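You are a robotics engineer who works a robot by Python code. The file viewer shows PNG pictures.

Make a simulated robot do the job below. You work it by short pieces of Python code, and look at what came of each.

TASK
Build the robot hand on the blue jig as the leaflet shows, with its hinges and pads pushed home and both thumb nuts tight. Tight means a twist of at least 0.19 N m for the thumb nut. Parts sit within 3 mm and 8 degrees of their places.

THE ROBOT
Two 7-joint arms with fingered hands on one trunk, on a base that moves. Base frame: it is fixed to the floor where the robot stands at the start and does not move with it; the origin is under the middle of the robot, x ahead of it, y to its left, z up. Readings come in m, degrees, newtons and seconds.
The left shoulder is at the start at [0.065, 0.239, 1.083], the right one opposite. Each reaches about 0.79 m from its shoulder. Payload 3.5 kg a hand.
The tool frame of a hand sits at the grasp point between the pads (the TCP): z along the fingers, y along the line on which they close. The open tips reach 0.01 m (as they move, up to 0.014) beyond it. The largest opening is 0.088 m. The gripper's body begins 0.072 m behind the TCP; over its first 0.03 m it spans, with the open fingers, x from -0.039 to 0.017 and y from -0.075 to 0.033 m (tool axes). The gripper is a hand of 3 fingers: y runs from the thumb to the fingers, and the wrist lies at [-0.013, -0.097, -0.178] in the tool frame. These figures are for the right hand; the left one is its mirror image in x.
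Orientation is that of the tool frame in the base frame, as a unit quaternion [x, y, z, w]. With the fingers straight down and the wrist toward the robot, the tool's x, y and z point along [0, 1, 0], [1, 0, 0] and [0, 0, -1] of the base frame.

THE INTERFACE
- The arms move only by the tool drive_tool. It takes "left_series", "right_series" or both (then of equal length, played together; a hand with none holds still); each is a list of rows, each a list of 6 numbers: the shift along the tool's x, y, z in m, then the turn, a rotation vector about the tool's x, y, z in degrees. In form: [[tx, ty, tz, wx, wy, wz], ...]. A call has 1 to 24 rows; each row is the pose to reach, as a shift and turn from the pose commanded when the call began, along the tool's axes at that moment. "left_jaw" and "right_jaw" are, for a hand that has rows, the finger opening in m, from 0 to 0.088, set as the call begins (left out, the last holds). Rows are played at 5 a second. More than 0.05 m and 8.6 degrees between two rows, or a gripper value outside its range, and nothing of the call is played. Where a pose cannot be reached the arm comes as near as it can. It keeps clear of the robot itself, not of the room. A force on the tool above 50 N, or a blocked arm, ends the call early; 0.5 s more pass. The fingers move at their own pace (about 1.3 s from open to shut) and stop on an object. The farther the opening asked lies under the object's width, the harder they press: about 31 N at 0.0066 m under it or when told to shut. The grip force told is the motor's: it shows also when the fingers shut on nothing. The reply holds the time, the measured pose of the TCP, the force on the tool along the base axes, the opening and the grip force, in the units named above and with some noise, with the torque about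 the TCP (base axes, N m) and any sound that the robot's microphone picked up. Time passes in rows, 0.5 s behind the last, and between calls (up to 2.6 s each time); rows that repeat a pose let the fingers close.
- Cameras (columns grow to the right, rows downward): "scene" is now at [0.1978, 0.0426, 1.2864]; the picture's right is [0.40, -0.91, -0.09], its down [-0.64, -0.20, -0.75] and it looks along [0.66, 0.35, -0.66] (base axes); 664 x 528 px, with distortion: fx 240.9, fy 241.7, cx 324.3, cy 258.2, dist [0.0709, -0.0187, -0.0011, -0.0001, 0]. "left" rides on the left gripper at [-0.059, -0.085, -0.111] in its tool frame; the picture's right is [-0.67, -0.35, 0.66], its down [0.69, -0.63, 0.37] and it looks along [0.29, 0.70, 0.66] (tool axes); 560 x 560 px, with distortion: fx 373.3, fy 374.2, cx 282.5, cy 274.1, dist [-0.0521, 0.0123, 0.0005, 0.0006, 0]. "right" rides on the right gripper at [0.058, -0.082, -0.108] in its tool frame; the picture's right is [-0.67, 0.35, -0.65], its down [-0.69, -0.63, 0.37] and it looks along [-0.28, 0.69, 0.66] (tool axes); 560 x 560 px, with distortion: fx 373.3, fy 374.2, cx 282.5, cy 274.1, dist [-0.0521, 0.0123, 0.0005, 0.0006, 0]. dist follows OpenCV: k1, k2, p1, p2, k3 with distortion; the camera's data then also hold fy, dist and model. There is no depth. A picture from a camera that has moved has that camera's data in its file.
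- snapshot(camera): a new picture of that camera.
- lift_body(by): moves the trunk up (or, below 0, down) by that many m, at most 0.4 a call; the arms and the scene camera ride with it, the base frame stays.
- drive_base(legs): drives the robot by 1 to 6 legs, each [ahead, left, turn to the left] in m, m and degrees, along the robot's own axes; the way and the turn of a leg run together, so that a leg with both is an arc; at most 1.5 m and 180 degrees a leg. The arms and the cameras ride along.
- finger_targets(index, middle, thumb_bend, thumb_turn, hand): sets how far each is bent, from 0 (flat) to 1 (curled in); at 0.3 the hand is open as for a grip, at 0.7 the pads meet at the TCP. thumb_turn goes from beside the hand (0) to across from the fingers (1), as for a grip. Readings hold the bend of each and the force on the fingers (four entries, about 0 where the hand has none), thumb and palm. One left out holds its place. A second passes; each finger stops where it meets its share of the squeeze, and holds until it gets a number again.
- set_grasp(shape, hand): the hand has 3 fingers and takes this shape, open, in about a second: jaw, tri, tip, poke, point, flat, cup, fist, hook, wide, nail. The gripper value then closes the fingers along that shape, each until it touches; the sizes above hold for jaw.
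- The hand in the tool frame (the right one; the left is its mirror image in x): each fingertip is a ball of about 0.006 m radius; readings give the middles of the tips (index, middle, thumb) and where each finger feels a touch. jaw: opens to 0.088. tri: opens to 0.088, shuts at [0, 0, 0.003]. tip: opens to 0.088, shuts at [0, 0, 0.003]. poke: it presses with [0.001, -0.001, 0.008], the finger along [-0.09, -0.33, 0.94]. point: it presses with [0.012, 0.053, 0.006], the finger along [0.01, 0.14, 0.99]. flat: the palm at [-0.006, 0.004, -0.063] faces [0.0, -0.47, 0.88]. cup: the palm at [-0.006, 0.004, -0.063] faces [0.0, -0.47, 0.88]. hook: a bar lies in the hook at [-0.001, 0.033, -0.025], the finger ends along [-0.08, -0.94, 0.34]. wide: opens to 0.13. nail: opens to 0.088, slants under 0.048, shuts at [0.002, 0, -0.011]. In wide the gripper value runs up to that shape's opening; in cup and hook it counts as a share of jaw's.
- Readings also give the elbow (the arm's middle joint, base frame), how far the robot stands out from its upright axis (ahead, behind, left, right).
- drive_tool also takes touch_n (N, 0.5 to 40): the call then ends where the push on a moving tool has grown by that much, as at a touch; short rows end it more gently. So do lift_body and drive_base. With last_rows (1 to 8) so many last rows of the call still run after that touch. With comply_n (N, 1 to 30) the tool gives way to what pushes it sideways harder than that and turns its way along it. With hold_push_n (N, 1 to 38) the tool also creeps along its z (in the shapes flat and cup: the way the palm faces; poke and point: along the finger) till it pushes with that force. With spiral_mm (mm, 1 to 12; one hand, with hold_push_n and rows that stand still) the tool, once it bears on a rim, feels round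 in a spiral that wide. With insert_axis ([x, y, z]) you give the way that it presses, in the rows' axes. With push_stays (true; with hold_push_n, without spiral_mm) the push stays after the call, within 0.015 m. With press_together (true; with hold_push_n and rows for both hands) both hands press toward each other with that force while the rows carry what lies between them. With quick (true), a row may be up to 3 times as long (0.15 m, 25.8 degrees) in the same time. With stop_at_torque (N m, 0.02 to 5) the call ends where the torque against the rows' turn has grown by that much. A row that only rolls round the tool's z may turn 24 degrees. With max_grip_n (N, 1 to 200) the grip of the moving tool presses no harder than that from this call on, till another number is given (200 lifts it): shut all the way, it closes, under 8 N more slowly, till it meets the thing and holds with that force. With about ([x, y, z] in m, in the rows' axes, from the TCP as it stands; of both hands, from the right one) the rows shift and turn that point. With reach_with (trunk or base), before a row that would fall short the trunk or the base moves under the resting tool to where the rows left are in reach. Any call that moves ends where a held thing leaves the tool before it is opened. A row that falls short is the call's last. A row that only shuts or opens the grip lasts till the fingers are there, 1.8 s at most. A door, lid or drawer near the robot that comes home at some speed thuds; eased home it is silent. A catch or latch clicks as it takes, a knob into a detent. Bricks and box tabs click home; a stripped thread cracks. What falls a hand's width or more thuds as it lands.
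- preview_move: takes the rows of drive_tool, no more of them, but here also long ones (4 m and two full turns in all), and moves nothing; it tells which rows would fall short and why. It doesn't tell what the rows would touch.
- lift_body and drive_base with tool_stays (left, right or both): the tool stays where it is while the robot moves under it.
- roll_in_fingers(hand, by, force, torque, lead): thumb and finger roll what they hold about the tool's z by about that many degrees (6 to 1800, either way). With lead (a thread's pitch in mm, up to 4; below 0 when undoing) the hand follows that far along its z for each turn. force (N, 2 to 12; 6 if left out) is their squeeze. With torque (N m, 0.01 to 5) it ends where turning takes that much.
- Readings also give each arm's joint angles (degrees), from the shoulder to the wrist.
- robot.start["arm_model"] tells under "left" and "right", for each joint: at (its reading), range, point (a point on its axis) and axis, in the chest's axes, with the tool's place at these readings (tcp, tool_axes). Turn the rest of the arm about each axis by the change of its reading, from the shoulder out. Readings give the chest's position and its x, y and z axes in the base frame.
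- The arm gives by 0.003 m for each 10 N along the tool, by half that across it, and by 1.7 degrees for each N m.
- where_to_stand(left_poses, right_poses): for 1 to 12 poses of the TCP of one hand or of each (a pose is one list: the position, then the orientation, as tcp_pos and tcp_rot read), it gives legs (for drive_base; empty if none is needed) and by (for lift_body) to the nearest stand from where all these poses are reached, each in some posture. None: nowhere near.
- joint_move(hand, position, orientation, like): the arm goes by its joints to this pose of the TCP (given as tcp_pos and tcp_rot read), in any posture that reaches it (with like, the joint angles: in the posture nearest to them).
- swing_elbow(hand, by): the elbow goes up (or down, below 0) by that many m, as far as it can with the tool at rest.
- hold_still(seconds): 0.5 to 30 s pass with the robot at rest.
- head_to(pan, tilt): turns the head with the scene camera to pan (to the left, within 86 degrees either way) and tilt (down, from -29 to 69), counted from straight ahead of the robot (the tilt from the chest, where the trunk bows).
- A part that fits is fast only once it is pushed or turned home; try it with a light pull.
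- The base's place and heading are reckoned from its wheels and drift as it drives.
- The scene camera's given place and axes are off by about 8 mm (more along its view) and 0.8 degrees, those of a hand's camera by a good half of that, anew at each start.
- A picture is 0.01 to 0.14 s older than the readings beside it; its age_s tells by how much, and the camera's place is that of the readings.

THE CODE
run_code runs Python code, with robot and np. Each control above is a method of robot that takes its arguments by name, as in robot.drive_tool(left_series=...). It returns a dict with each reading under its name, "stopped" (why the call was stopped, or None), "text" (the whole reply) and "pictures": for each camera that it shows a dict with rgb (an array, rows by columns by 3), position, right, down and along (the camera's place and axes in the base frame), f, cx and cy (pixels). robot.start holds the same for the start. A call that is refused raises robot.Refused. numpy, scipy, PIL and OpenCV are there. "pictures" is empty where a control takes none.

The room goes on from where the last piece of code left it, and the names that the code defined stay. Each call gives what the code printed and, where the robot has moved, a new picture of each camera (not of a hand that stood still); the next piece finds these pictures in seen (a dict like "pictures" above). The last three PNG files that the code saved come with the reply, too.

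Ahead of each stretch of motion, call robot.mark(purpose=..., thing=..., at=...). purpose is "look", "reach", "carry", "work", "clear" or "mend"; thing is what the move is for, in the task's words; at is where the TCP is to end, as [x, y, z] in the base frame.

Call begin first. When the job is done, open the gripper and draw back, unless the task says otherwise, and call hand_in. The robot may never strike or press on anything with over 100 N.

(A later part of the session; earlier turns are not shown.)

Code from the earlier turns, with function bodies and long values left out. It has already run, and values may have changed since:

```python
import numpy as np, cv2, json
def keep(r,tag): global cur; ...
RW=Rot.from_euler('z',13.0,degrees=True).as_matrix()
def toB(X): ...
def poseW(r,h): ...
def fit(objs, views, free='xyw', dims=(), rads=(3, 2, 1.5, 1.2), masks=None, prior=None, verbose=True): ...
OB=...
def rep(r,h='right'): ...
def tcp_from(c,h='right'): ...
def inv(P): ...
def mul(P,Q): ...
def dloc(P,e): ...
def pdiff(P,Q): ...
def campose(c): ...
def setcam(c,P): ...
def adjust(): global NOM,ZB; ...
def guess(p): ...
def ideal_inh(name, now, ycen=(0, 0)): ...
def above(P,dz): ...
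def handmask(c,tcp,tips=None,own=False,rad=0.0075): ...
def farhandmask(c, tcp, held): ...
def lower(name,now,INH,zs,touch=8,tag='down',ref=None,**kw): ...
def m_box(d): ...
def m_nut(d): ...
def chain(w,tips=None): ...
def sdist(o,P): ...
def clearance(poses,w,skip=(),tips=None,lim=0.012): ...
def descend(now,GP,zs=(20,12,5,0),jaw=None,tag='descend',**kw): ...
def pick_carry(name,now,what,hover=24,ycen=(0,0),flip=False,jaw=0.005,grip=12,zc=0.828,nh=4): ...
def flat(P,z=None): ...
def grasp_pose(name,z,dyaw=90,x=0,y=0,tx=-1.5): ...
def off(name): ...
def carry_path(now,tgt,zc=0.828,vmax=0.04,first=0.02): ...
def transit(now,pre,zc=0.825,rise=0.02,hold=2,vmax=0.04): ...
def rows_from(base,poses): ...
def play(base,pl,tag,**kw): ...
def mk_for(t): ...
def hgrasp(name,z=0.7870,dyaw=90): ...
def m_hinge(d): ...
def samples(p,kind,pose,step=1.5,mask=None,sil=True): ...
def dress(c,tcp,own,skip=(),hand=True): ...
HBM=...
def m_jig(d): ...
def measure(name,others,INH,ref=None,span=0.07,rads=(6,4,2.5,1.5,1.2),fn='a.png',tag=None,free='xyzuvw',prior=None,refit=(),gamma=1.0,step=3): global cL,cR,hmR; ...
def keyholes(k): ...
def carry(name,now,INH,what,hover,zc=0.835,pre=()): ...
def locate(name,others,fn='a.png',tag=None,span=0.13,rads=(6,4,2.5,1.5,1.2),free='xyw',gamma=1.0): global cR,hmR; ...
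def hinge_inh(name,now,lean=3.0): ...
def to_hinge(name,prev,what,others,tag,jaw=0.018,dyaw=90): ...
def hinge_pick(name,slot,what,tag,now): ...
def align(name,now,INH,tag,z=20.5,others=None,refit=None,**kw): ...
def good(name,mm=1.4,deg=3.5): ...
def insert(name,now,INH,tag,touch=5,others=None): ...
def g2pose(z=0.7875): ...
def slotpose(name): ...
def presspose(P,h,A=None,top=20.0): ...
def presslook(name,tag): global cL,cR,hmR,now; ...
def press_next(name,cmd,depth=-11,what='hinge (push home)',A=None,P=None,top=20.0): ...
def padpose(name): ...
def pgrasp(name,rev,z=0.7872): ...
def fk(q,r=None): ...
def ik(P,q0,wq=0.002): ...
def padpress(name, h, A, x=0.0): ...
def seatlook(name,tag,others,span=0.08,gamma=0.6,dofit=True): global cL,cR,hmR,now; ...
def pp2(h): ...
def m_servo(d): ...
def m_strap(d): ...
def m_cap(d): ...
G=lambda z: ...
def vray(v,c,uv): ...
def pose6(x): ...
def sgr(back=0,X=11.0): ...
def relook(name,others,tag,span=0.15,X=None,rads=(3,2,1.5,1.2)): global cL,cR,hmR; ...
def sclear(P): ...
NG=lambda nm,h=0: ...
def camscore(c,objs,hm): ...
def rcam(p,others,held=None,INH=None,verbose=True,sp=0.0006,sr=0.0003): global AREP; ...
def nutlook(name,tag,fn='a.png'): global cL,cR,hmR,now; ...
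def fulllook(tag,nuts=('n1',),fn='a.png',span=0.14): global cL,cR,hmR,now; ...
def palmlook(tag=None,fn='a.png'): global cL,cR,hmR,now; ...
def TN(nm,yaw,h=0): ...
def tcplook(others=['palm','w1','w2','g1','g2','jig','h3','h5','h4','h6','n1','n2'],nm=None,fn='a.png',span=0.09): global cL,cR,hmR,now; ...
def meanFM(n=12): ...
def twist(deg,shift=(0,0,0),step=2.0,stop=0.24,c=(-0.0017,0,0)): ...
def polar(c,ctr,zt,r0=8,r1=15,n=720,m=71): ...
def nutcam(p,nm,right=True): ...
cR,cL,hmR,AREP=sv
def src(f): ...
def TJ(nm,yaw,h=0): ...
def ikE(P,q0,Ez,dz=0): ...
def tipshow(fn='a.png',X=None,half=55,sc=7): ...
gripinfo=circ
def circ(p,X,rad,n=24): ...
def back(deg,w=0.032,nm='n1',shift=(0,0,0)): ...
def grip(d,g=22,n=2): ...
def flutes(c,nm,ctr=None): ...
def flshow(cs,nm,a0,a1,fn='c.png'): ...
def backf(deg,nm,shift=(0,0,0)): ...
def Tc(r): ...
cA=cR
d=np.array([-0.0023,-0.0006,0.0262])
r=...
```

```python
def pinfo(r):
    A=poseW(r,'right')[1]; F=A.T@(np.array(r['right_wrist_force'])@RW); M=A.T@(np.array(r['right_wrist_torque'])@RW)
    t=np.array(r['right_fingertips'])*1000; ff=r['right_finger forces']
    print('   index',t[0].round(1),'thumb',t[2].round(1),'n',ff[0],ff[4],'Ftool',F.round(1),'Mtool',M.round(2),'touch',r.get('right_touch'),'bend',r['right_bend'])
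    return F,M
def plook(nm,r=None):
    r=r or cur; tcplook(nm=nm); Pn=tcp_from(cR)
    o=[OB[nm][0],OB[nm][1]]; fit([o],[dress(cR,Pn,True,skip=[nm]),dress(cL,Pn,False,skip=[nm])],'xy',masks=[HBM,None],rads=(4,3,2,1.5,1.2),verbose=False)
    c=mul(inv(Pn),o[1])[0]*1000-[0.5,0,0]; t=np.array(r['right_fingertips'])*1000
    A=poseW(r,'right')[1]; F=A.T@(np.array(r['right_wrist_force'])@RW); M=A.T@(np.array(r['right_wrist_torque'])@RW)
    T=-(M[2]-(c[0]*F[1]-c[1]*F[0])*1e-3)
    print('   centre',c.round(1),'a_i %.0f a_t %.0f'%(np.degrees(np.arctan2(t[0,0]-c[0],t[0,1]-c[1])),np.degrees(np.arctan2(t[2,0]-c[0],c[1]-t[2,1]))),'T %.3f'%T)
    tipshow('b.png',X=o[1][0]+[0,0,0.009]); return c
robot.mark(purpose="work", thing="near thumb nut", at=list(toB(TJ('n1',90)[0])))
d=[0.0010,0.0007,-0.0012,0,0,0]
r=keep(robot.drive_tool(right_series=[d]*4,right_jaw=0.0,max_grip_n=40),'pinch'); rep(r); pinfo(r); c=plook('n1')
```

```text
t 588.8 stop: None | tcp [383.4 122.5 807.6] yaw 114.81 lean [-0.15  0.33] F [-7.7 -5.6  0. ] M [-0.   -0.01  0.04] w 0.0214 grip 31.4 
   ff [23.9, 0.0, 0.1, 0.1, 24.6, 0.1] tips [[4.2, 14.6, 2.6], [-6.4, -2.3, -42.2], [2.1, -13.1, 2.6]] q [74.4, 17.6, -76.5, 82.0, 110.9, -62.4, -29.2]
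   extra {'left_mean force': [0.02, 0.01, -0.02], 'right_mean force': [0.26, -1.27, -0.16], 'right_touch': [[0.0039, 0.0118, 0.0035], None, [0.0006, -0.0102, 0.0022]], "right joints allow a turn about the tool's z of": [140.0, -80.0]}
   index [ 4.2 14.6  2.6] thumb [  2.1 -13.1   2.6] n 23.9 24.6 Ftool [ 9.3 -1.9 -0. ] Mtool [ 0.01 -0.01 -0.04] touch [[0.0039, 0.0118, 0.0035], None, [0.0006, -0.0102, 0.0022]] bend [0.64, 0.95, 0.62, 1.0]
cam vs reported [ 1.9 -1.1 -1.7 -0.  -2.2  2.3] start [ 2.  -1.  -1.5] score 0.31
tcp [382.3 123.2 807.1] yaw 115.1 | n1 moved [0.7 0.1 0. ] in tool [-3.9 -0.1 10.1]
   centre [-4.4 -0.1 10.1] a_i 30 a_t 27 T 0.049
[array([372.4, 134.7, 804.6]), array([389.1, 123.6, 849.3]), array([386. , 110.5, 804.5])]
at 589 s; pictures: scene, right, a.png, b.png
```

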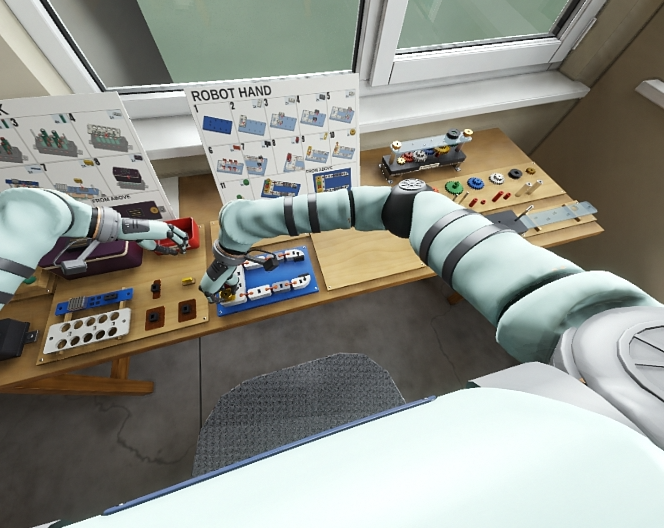

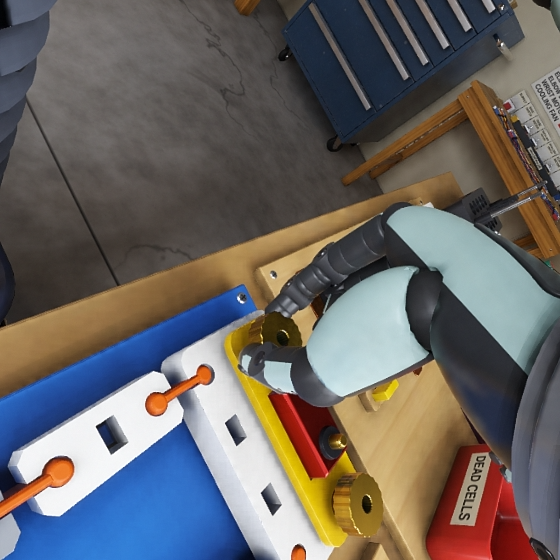

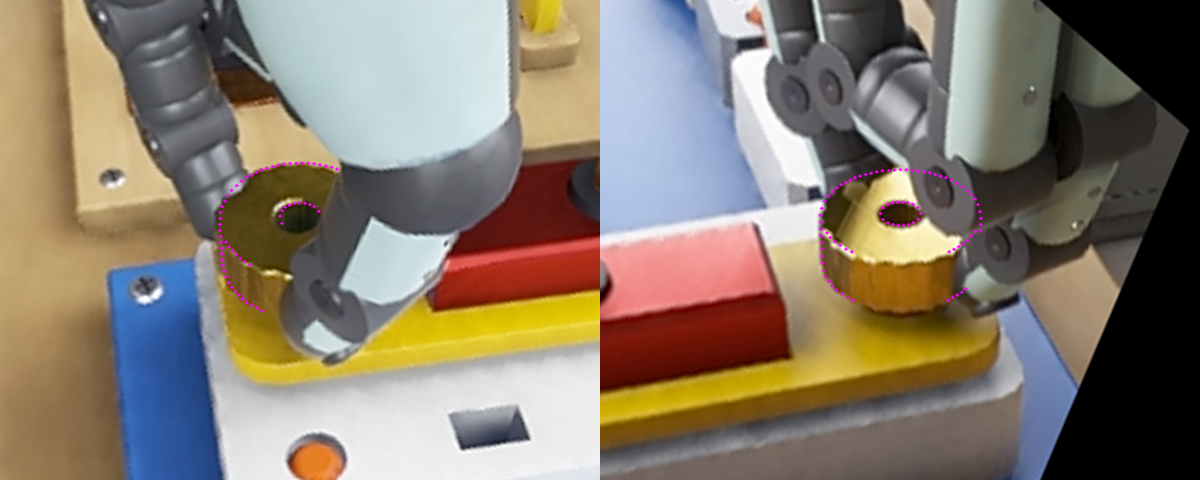

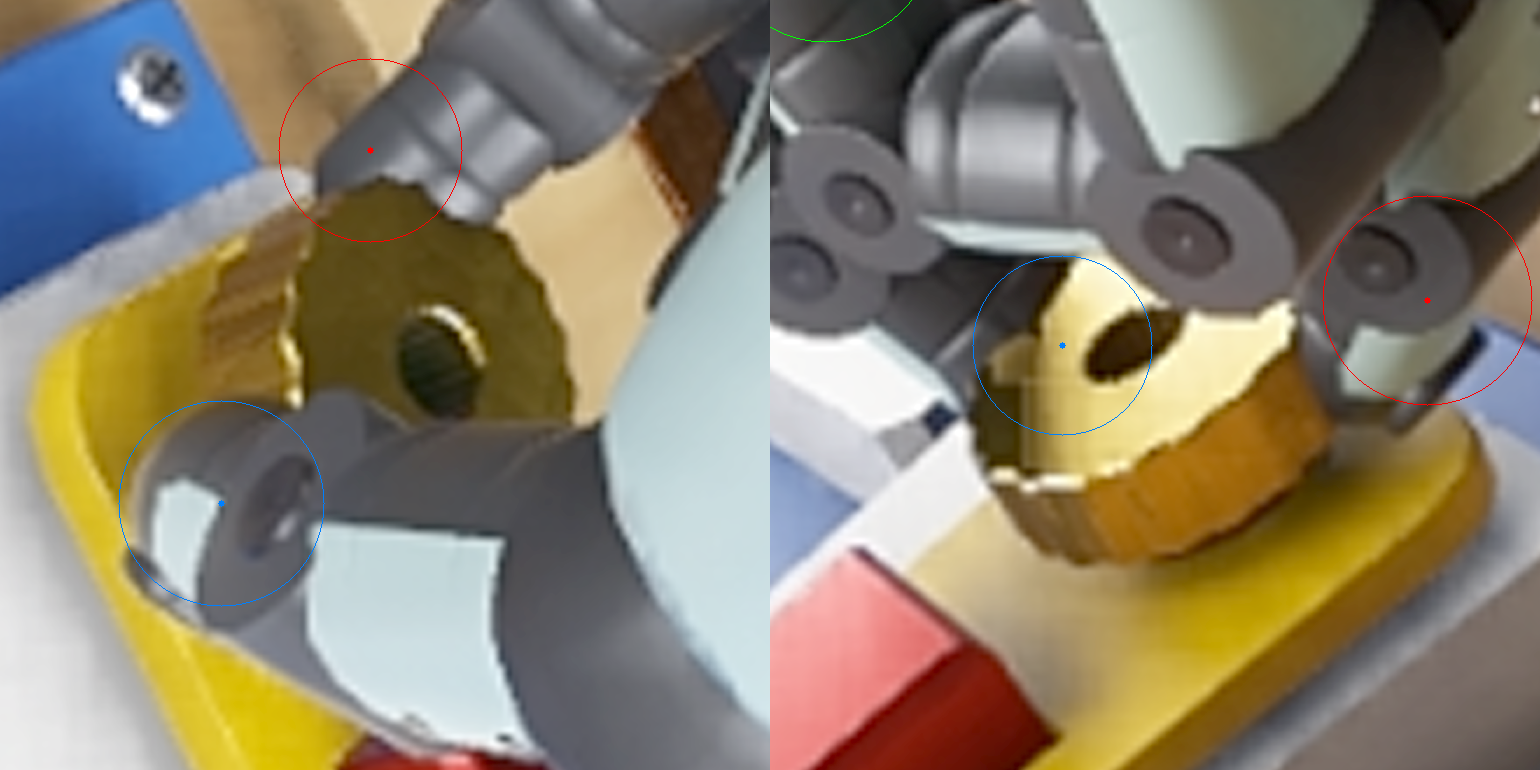

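```python
robot.mark(purpose="mend", thing="near thumb nut", at=list(toB(TJ('n1',115)[0])))
r=keep(robot.drive_tool(right_series=[[0.]*6],right_jaw=0.028),'open'); rep(r); pinfo(r); c=plook('n1')
```

```text
t 590.6 stop: None | tcp [382.7 123.4 807.7] yaw 114.81 lean [-0.15  0.33] F [-0.6 -0.1 -0.2] M [-0.03  0.01  0.  ] w 0.0287 grip 0.0 
   ff [0.2, 0.0, 0.0, 0.1, 0.1, 0.0] tips [[2.4, 17.2, 3.3], [-6.6, -3.5, -46.1], [1.2, -17.5, 2.1]] q [74.3, 17.7, -76.5, 82.3, 110.6, -62.2, -29.1]
   extra {'left_mean force': [-0.18, -0.11, -0.14], 'right_mean force': [-1.92, -2.45, 0.29], "right joints allow a turn about the tool's z of": [140.0, -80.0]}
   index [ 2.4 17.2  3.3] thumb [  1.2 -17.5   2.1] n 0.2 0.1 Ftool [0.6 0.2 0.2] Mtool [0.02 0.02 0.  ] touch None bend [0.6, 0.98, 0.57, 1.0]
cam vs reported [ 2.6 -0.4 -0.2 -0.1 -0.7  3.4] start [ 3.  -1.   0.5] score 0.46
tcp [383.1 123.9 807.6] yaw 115.1 | n1 moved [-0.1 -0.   0. ] in tool [-2.1 -0.2 10.5]
   centre [-2.6 -0.2 10.5] a_i 16 a_t 12 T -0.001
[array([373.7, 138.5, 804.3]), array([390.5, 123.4, 853.7]), array([389.4, 107.6, 805.4])]
at 591 s; pictures: scene, right, a.png, b.png
```

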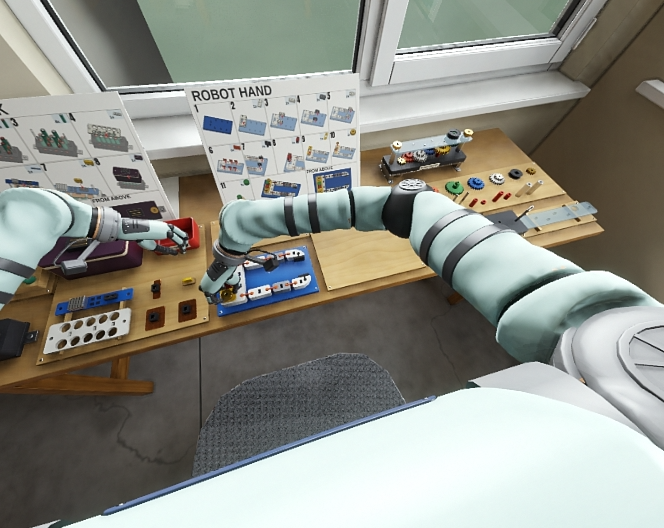

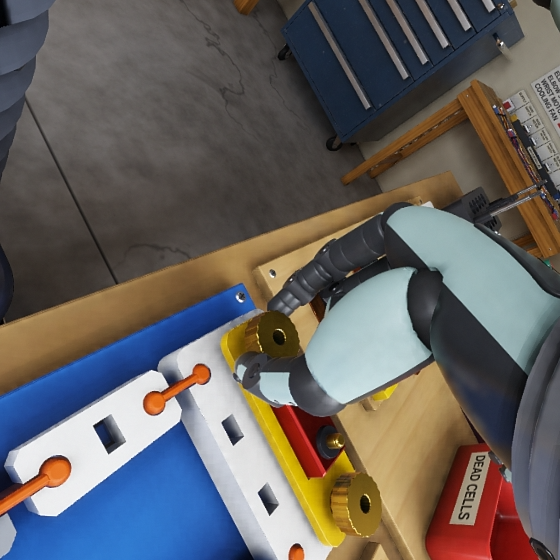

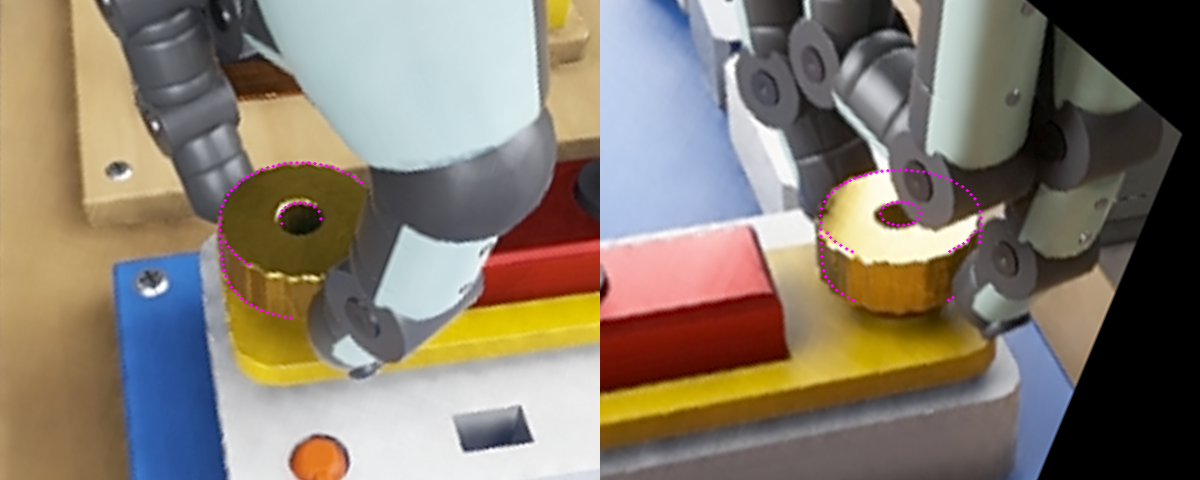

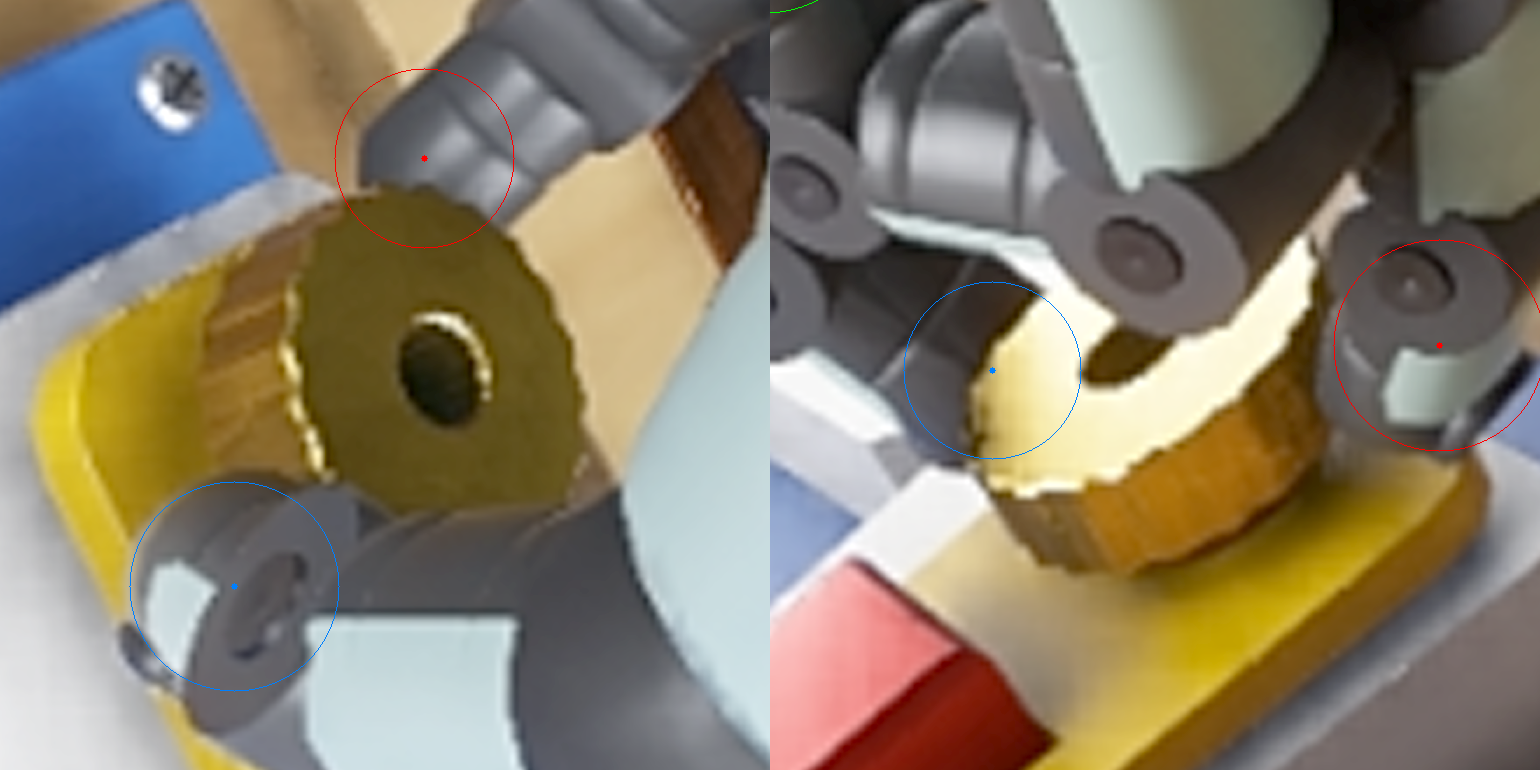

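```python
d=[-0.0012,0.0,-0.0010,0,0,0]
r=keep(robot.drive_tool(right_series=[d],right_jaw=0.0315),'centre'); rep(r); pinfo(r); c=plook('n1')
```

```text
t 591.3 stop: None | tcp [384.4 123.5 810.9] yaw 114.81 lean [-0.15  0.33] F [-0.1 -0.1  0.6] M [-0.03 -0.01  0.  ] w 0.0329 grip 0.1 
   ff [0.0, 0.0, 0.0, 0.0, 0.0, 0.0] tips [[-0.4, 20.4, 3.3], [-6.4, -2.9, -39.9], [0.2, -22.7, 2.4]] q [74.6, 17.5, -76.2, 81.6, 111.2, -62.7, -29.3]
   extra {"right joints allow a turn about the tool's z of": [140.0, -70.0]}
   index [-0.4 20.4  3.3] thumb [  0.2 -22.7   2.4] n 0.0 0.0 Ftool [ 0.1 -0.  -0.6] Mtool [0.04 0.   0.  ] touch None bend [0.56, 0.94, 0.55, 1.0]
cam vs reported [ 2.7 -0.5 -0.8 -0.1 -3.4  2.1] start [ 3.   0.  -1.5] score 0.47
tcp [385.9 125.2 810. ] yaw 115.0 | n1 moved [-0.1 -0.1  0. ] in tool [ 1.1 -0.2 12.9]
   centre [ 0.6 -0.2 12.9] a_i -3 a_t -1 T 0.000
[array([377.6, 143.8, 806.7]), array([392.7, 125.1, 849.9]), array([395.3, 104.5, 807.5])]
at 591 s; pictures: scene, right, a.png, b.png
```

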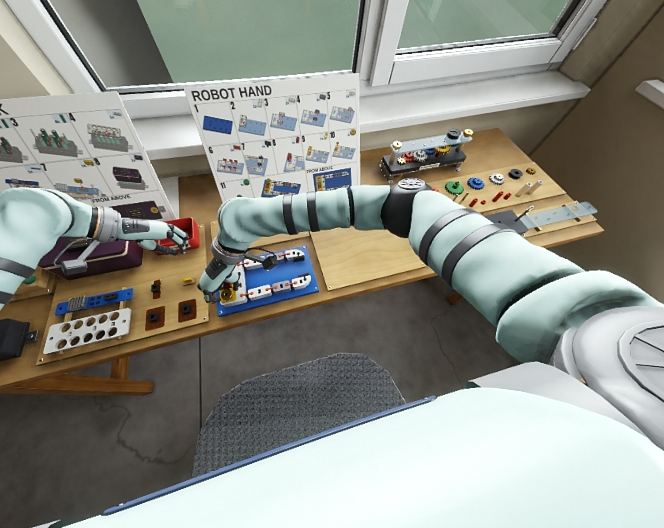

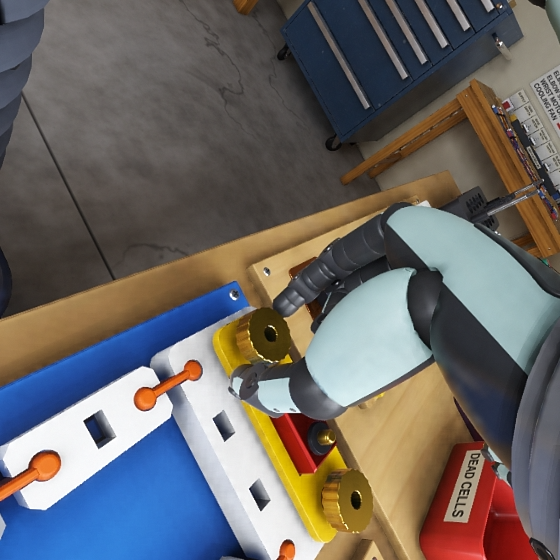

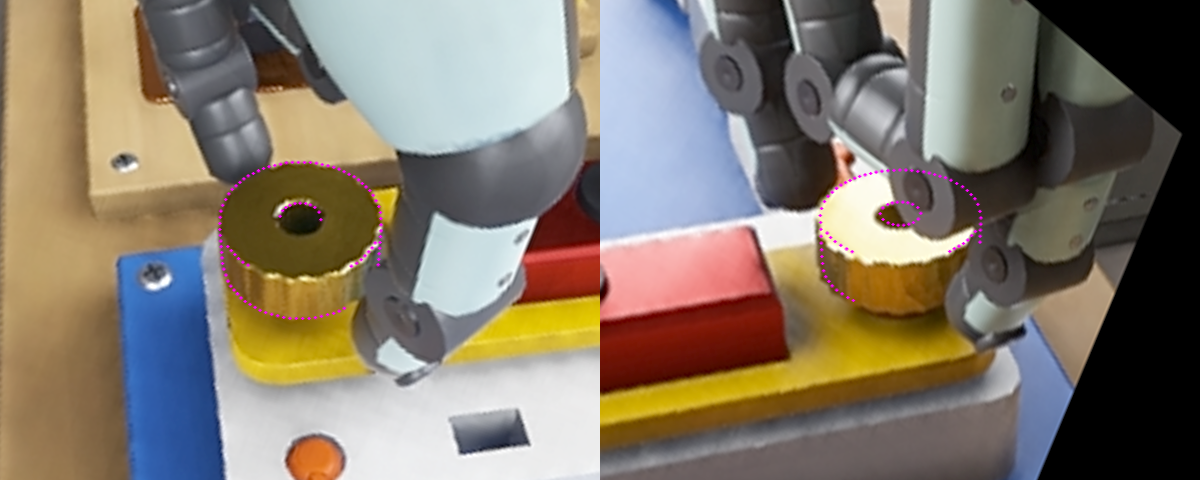

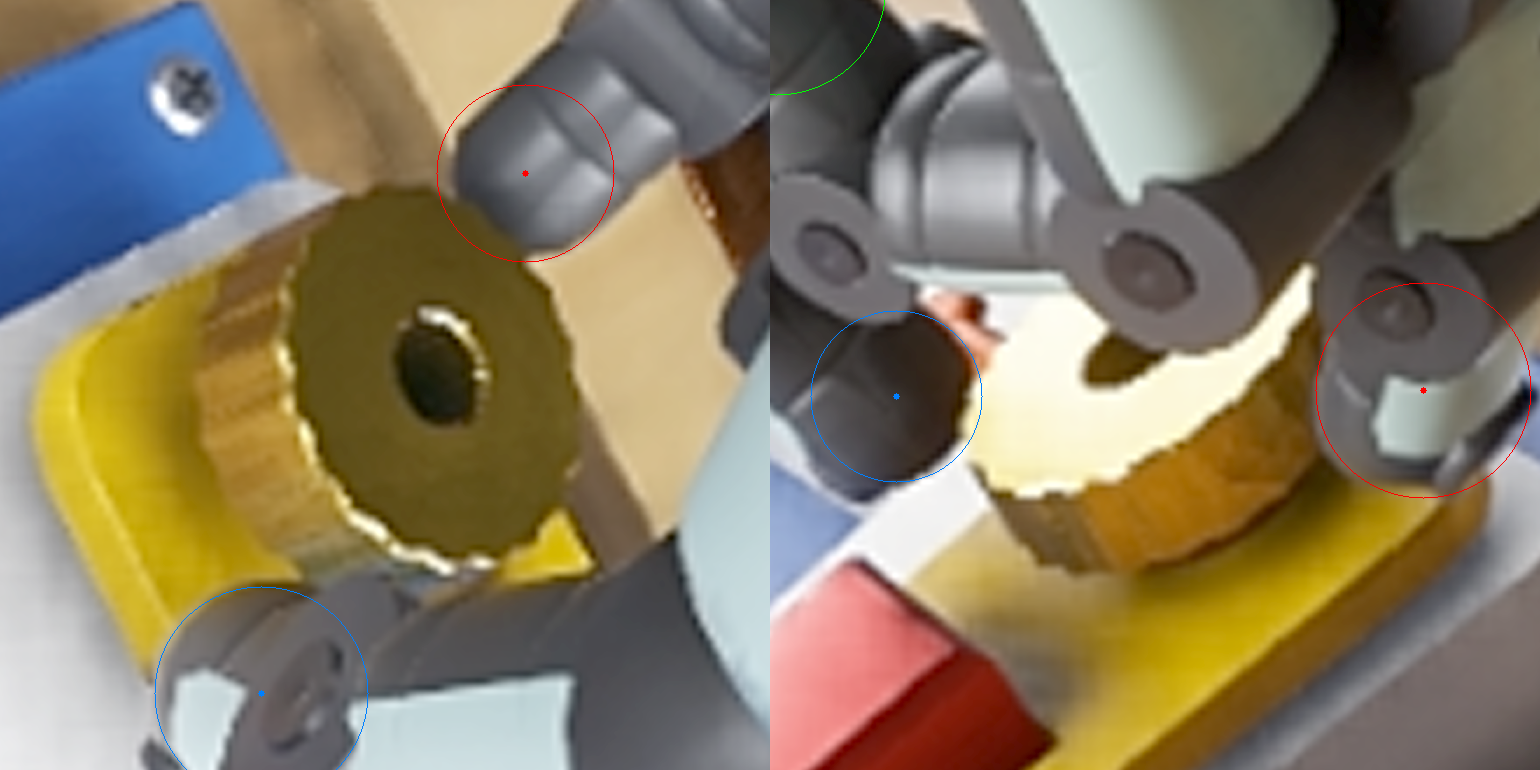

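```python
robot.mark(purpose="work", thing="near thumb nut", at=list(toB(TJ('n1',90)[0])))
r=keep(robot.drive_tool(right_series=[[0.]*6]*3,right_jaw=0.0,max_grip_n=20),'pinch'); rep(r); pinfo(r); c=plook('n1'); cA=cR
```

```text
t 593.1 stop: None | tcp [384.3 123.5 811. ] yaw 114.81 lean [-0.15  0.33] F [0.4 0.  0.2] M [ 0.01 -0.01 -0.02] w 0.0189 grip 9.4 
   ff [7.4, 0.1, 0.2, 0.0, 7.6, 0.0] tips [[0.3, 14.3, 2.9], [-7.6, -2.7, -44.7], [-0.5, -15.7, 2.0]] q [74.6, 17.5, -76.2, 81.7, 111.2, -62.7, -29.3]
   extra {'left_mean force': [0.0, -0.13, -0.07], 'right_mean force': [0.34, -0.01, 0.2], 'right_touch': [[0.0016, 0.0128, 0.002], None, [0.0003, -0.0108, 0.0028]], "right joints allow a turn about the tool's z of": [140.0, -70.0]}
   index [ 0.3 14.3  2.9] thumb [ -0.5 -15.7   2. ] n 7.4 7.6 Ftool [-0.4 -0.2 -0.2] Mtool [-0.   -0.01  0.02] touch [[0.0016, 0.0128, 0.002], None, [0.0003, -0.0108, 0.0028]] bend [0.61, 0.98, 0.62, 1.0]
cam vs reported [ 3.  -0.2 -0.5 -0.4 -0.4 -7.8] start [ 4.   0.  -1.5] score 0.57
tcp [386.8 125.2 810.2] yaw 114.4 | n1 moved [-0.2 -0.3  0. ] in tool [ 2.  -0.1 13.1]
   centre [ 1.5 -0.1 13.1] a_i -5 a_t -7 T -0.020
[array([380.6, 138.2, 807.3]), array([394.8, 125.7, 854.9]), array([393.7, 111.2, 808.1])]
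at 593 s; pictures: scene, right, a.png, b.png
```

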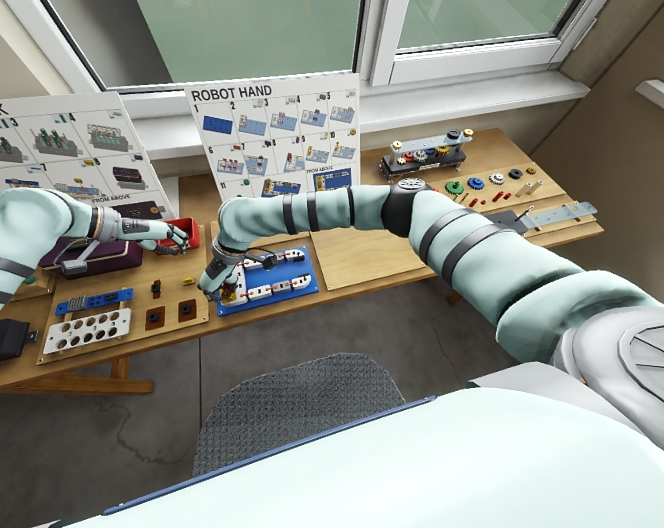

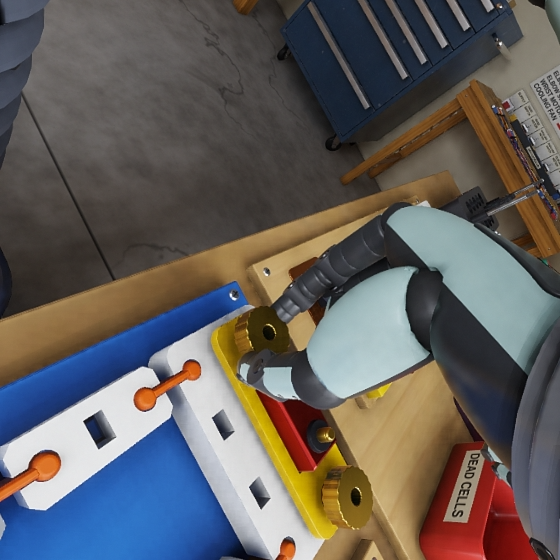

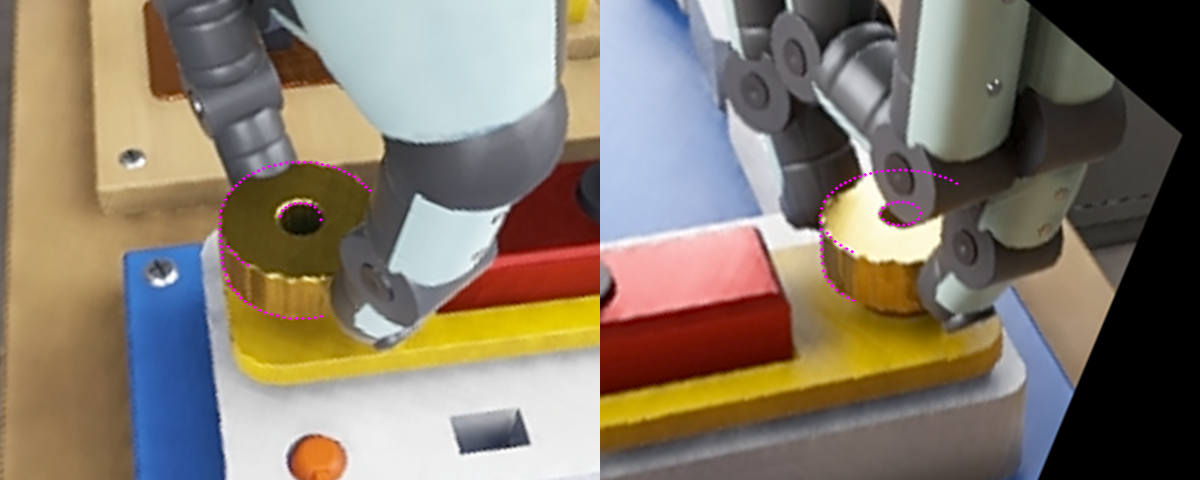

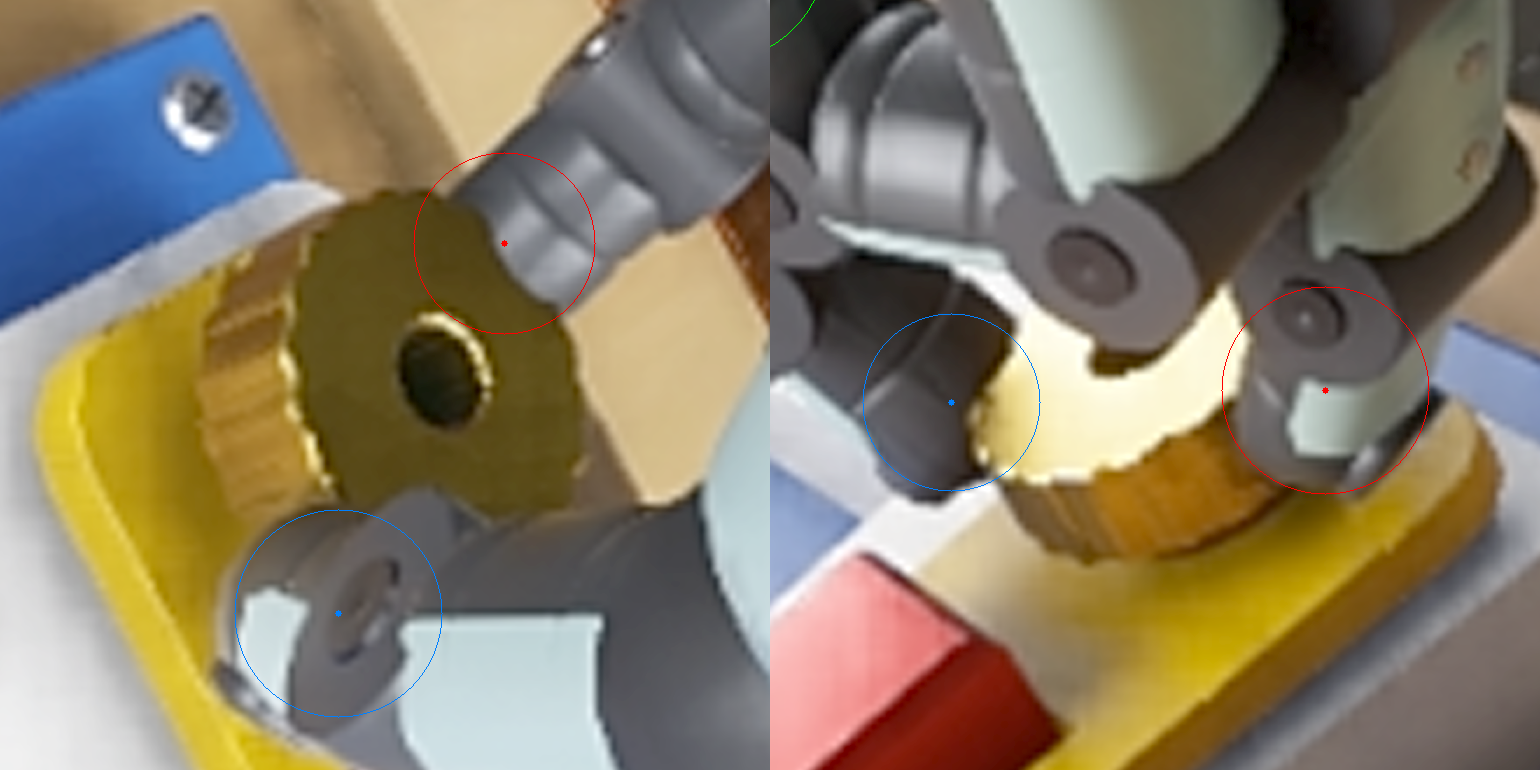

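```python
r=twist(16,step=4,stop=0.24,c=(0.001,0,0)); pinfo(r); c=plook('n1'); flshow([cA,cR],'n1',170,290); cA=cR
```

```text
t 594.4 stop: None | tcp [384.  123.7 811.3] yaw 98.90 lean [-0.22  0.12] F [ 0.9  0.9 -0.2] M [-0.04  0.01  0.05] w 0.0183 grip 12.6 
   ff [7.3, 0.1, 0.0, 0.0, 7.7, 0.0] tips [[0.5, 14.7, 2.9], [-6.1, -2.0, -48.7], [-2.1, -16.2, 1.3]] q [75.3, 20.8, -79.6, 89.5, 95.2, -53.0, -6.1]
   extra {'right_touch': [[0.001, 0.0113, 0.0029], None, [-0.002, -0.0113, 0.0017]], "right joints allow a turn about the tool's z of": [130.0, -90.0]}
   index [ 0.5 14.7  2.9] thumb [ -2.1 -16.2   1.3] n 7.3 7.7 Ftool [-1.1  0.8  0.2] Mtool [ 0.04  0.02 -0.05] touch [[0.001, 0.0113, 0.0029], None, [-0.002, -0.0113, 0.0017]] bend [0.62, 1.0, 0.62, 1.0]
cam vs reported [ 1.2 -0.3 -1.2  0.1 -4.8  6.5] start [1.  0.  0.5] score 0.49
tcp [385.6 125.7 810.1] yaw 99.3 | n1 moved [-0.1 -0.2  0. ] in tool [ 0.7 -1.1 13. ]
   centre [ 0.2 -1.1 13. ] a_i 1 a_t -9 T 0.049
[array([382.8, 140.1, 807.2]), array([392. , 124.6, 858.8]), array([390.3, 110. , 808.8])]
at 594 s; pictures: scene, right, a.png, b.png, c.png
```

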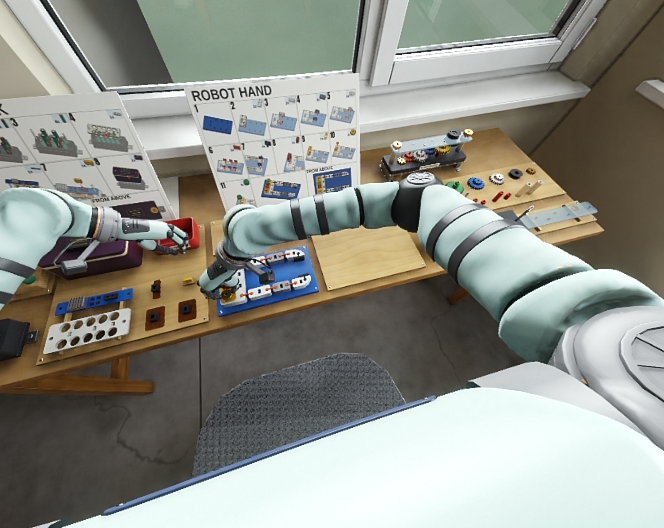

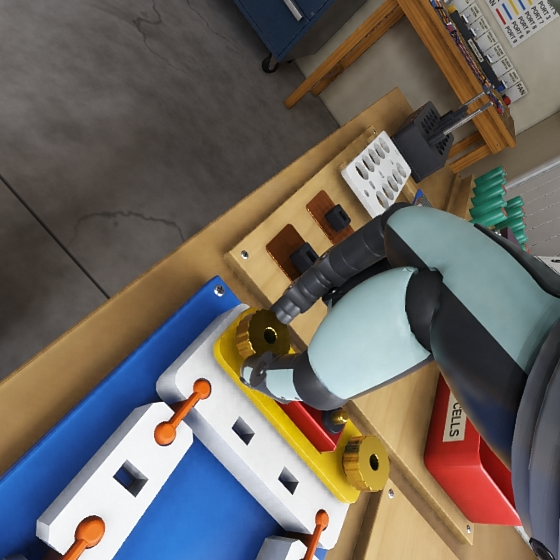

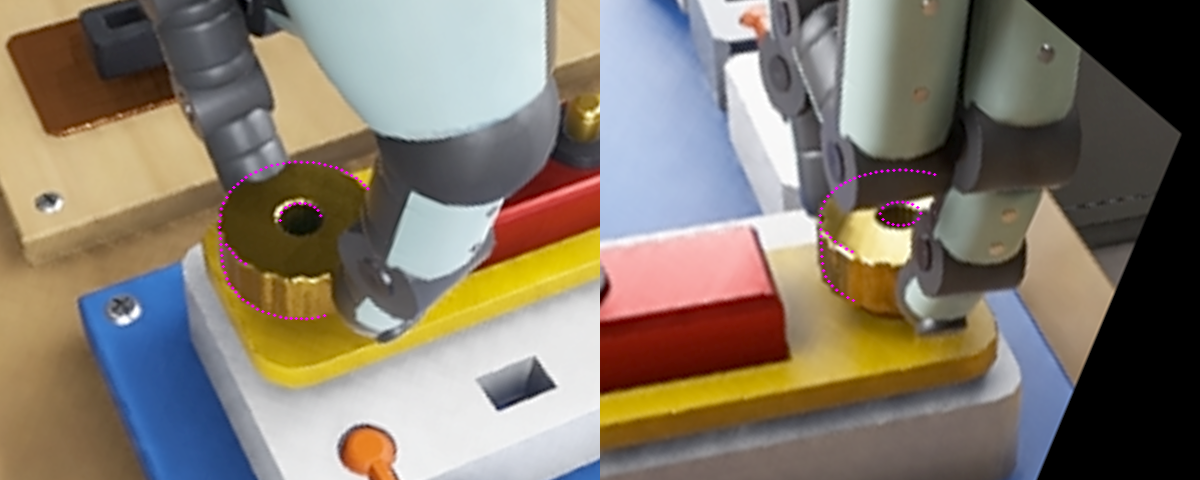

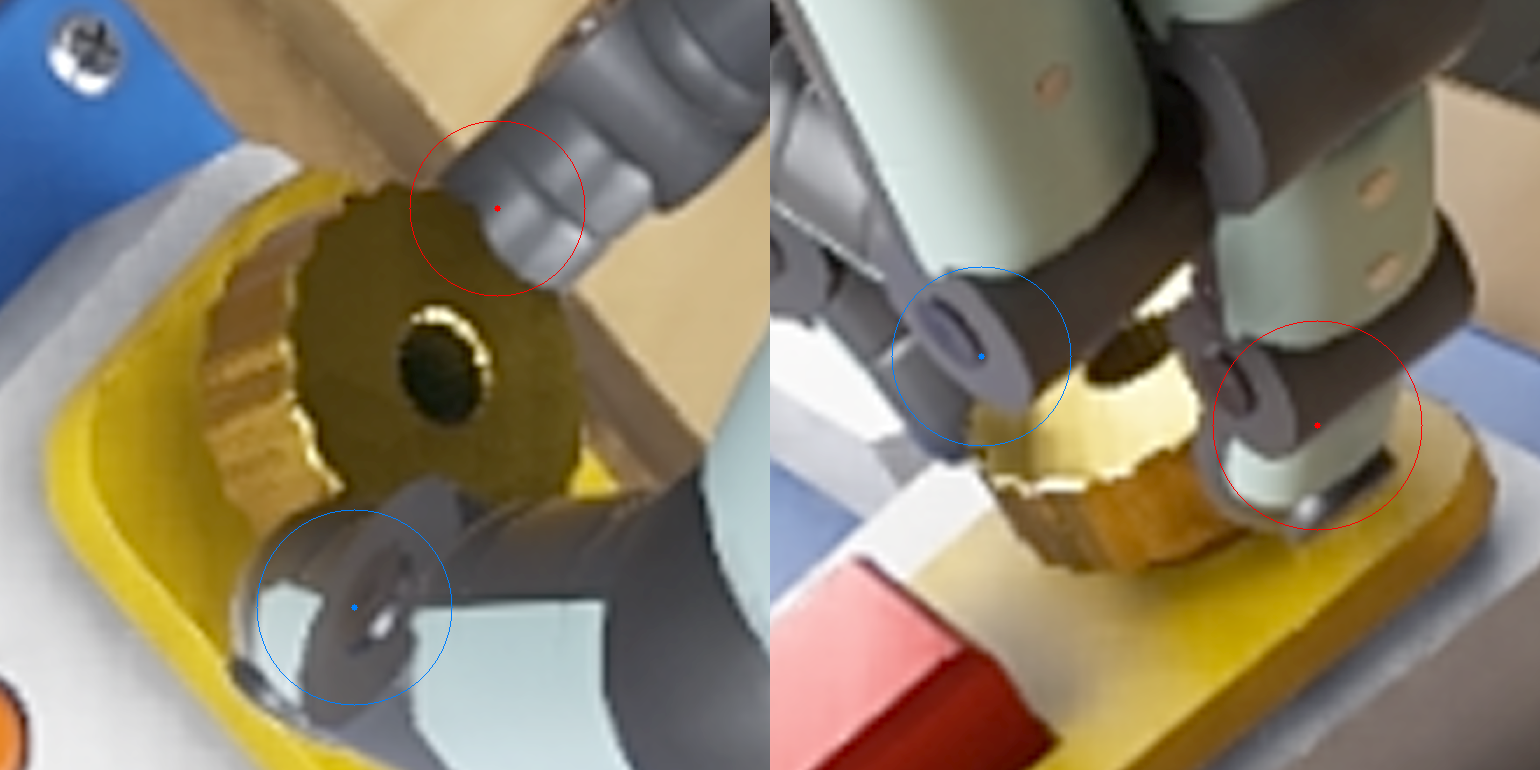

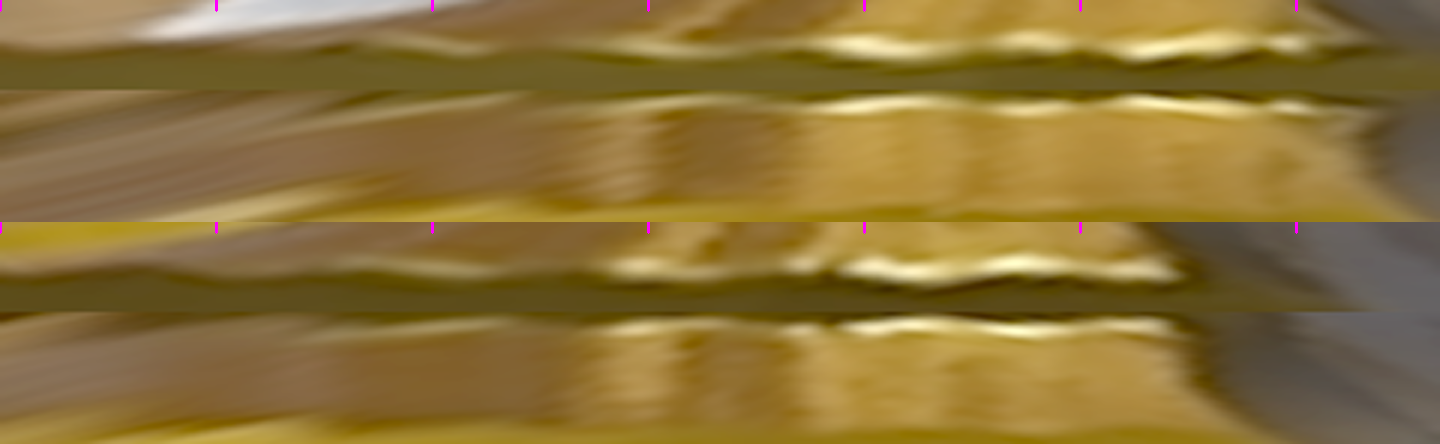

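```python
r=keep(robot.drive_tool(right_series=[[0,0,0.002,0,0,0],[0,0,0.004,0,0,0]]),'lower tips'); rep(r); pinfo(r); c=plook('n1')
```

```text
t 595.3 stop: None | tcp [387.  124.7 809.5] yaw 98.68 lean [-0.22  0.24] F [ 1.3 -2.5  5.5] M [-0.02  0.01 -0.03] w 0.0196 grip 20.1 
   ff [16.4, 0.0, 0.1, 0.1, 19.5, 0.1] tips [[5.6, 13.7, 3.3], [-6.1, -2.0, -48.7], [1.7, -15.0, 1.9]] q [75.1, 20.6, -79.5, 88.9, 95.4, -53.0, -6.5]
   extra {'right_touch': [[0.0052, 0.0116, 0.0029], None, [0.0005, -0.0108, 0.0016]], "right joints allow a turn about the tool's z of": [120.0, -90.0]}
   index [ 5.6 13.7  3.3] thumb [  1.7 -15.    1.9] n 16.4 19.5 Ftool [-0.8 -2.7 -5.5] Mtool [0.01 0.02 0.03] touch [[0.0052, 0.0116, 0.0029], None, [0.0005, -0.0108, 0.0016]] bend [0.63, 1.0, 0.62, 1.0]
cam vs reported [ 2.2 -0.1  1.3  3.1  5.  -8.8] start [2.  0.  0.5] score 0.57
tcp [388.8 125.5 809.2] yaw 98.2 | n1 moved [-0.2 -0.4  0. ] in tool [ 3.9 -0.6 12.2]
   centre [ 3.4 -0.6 12.2] a_i 9 a_t -7 T -0.040
[array([381.3, 138.2, 806. ]), array([395.7, 124.2, 857.8]), array([389.3, 110.4, 807.2])]
at 595 s; pictures: scene, a.png, b.png
```

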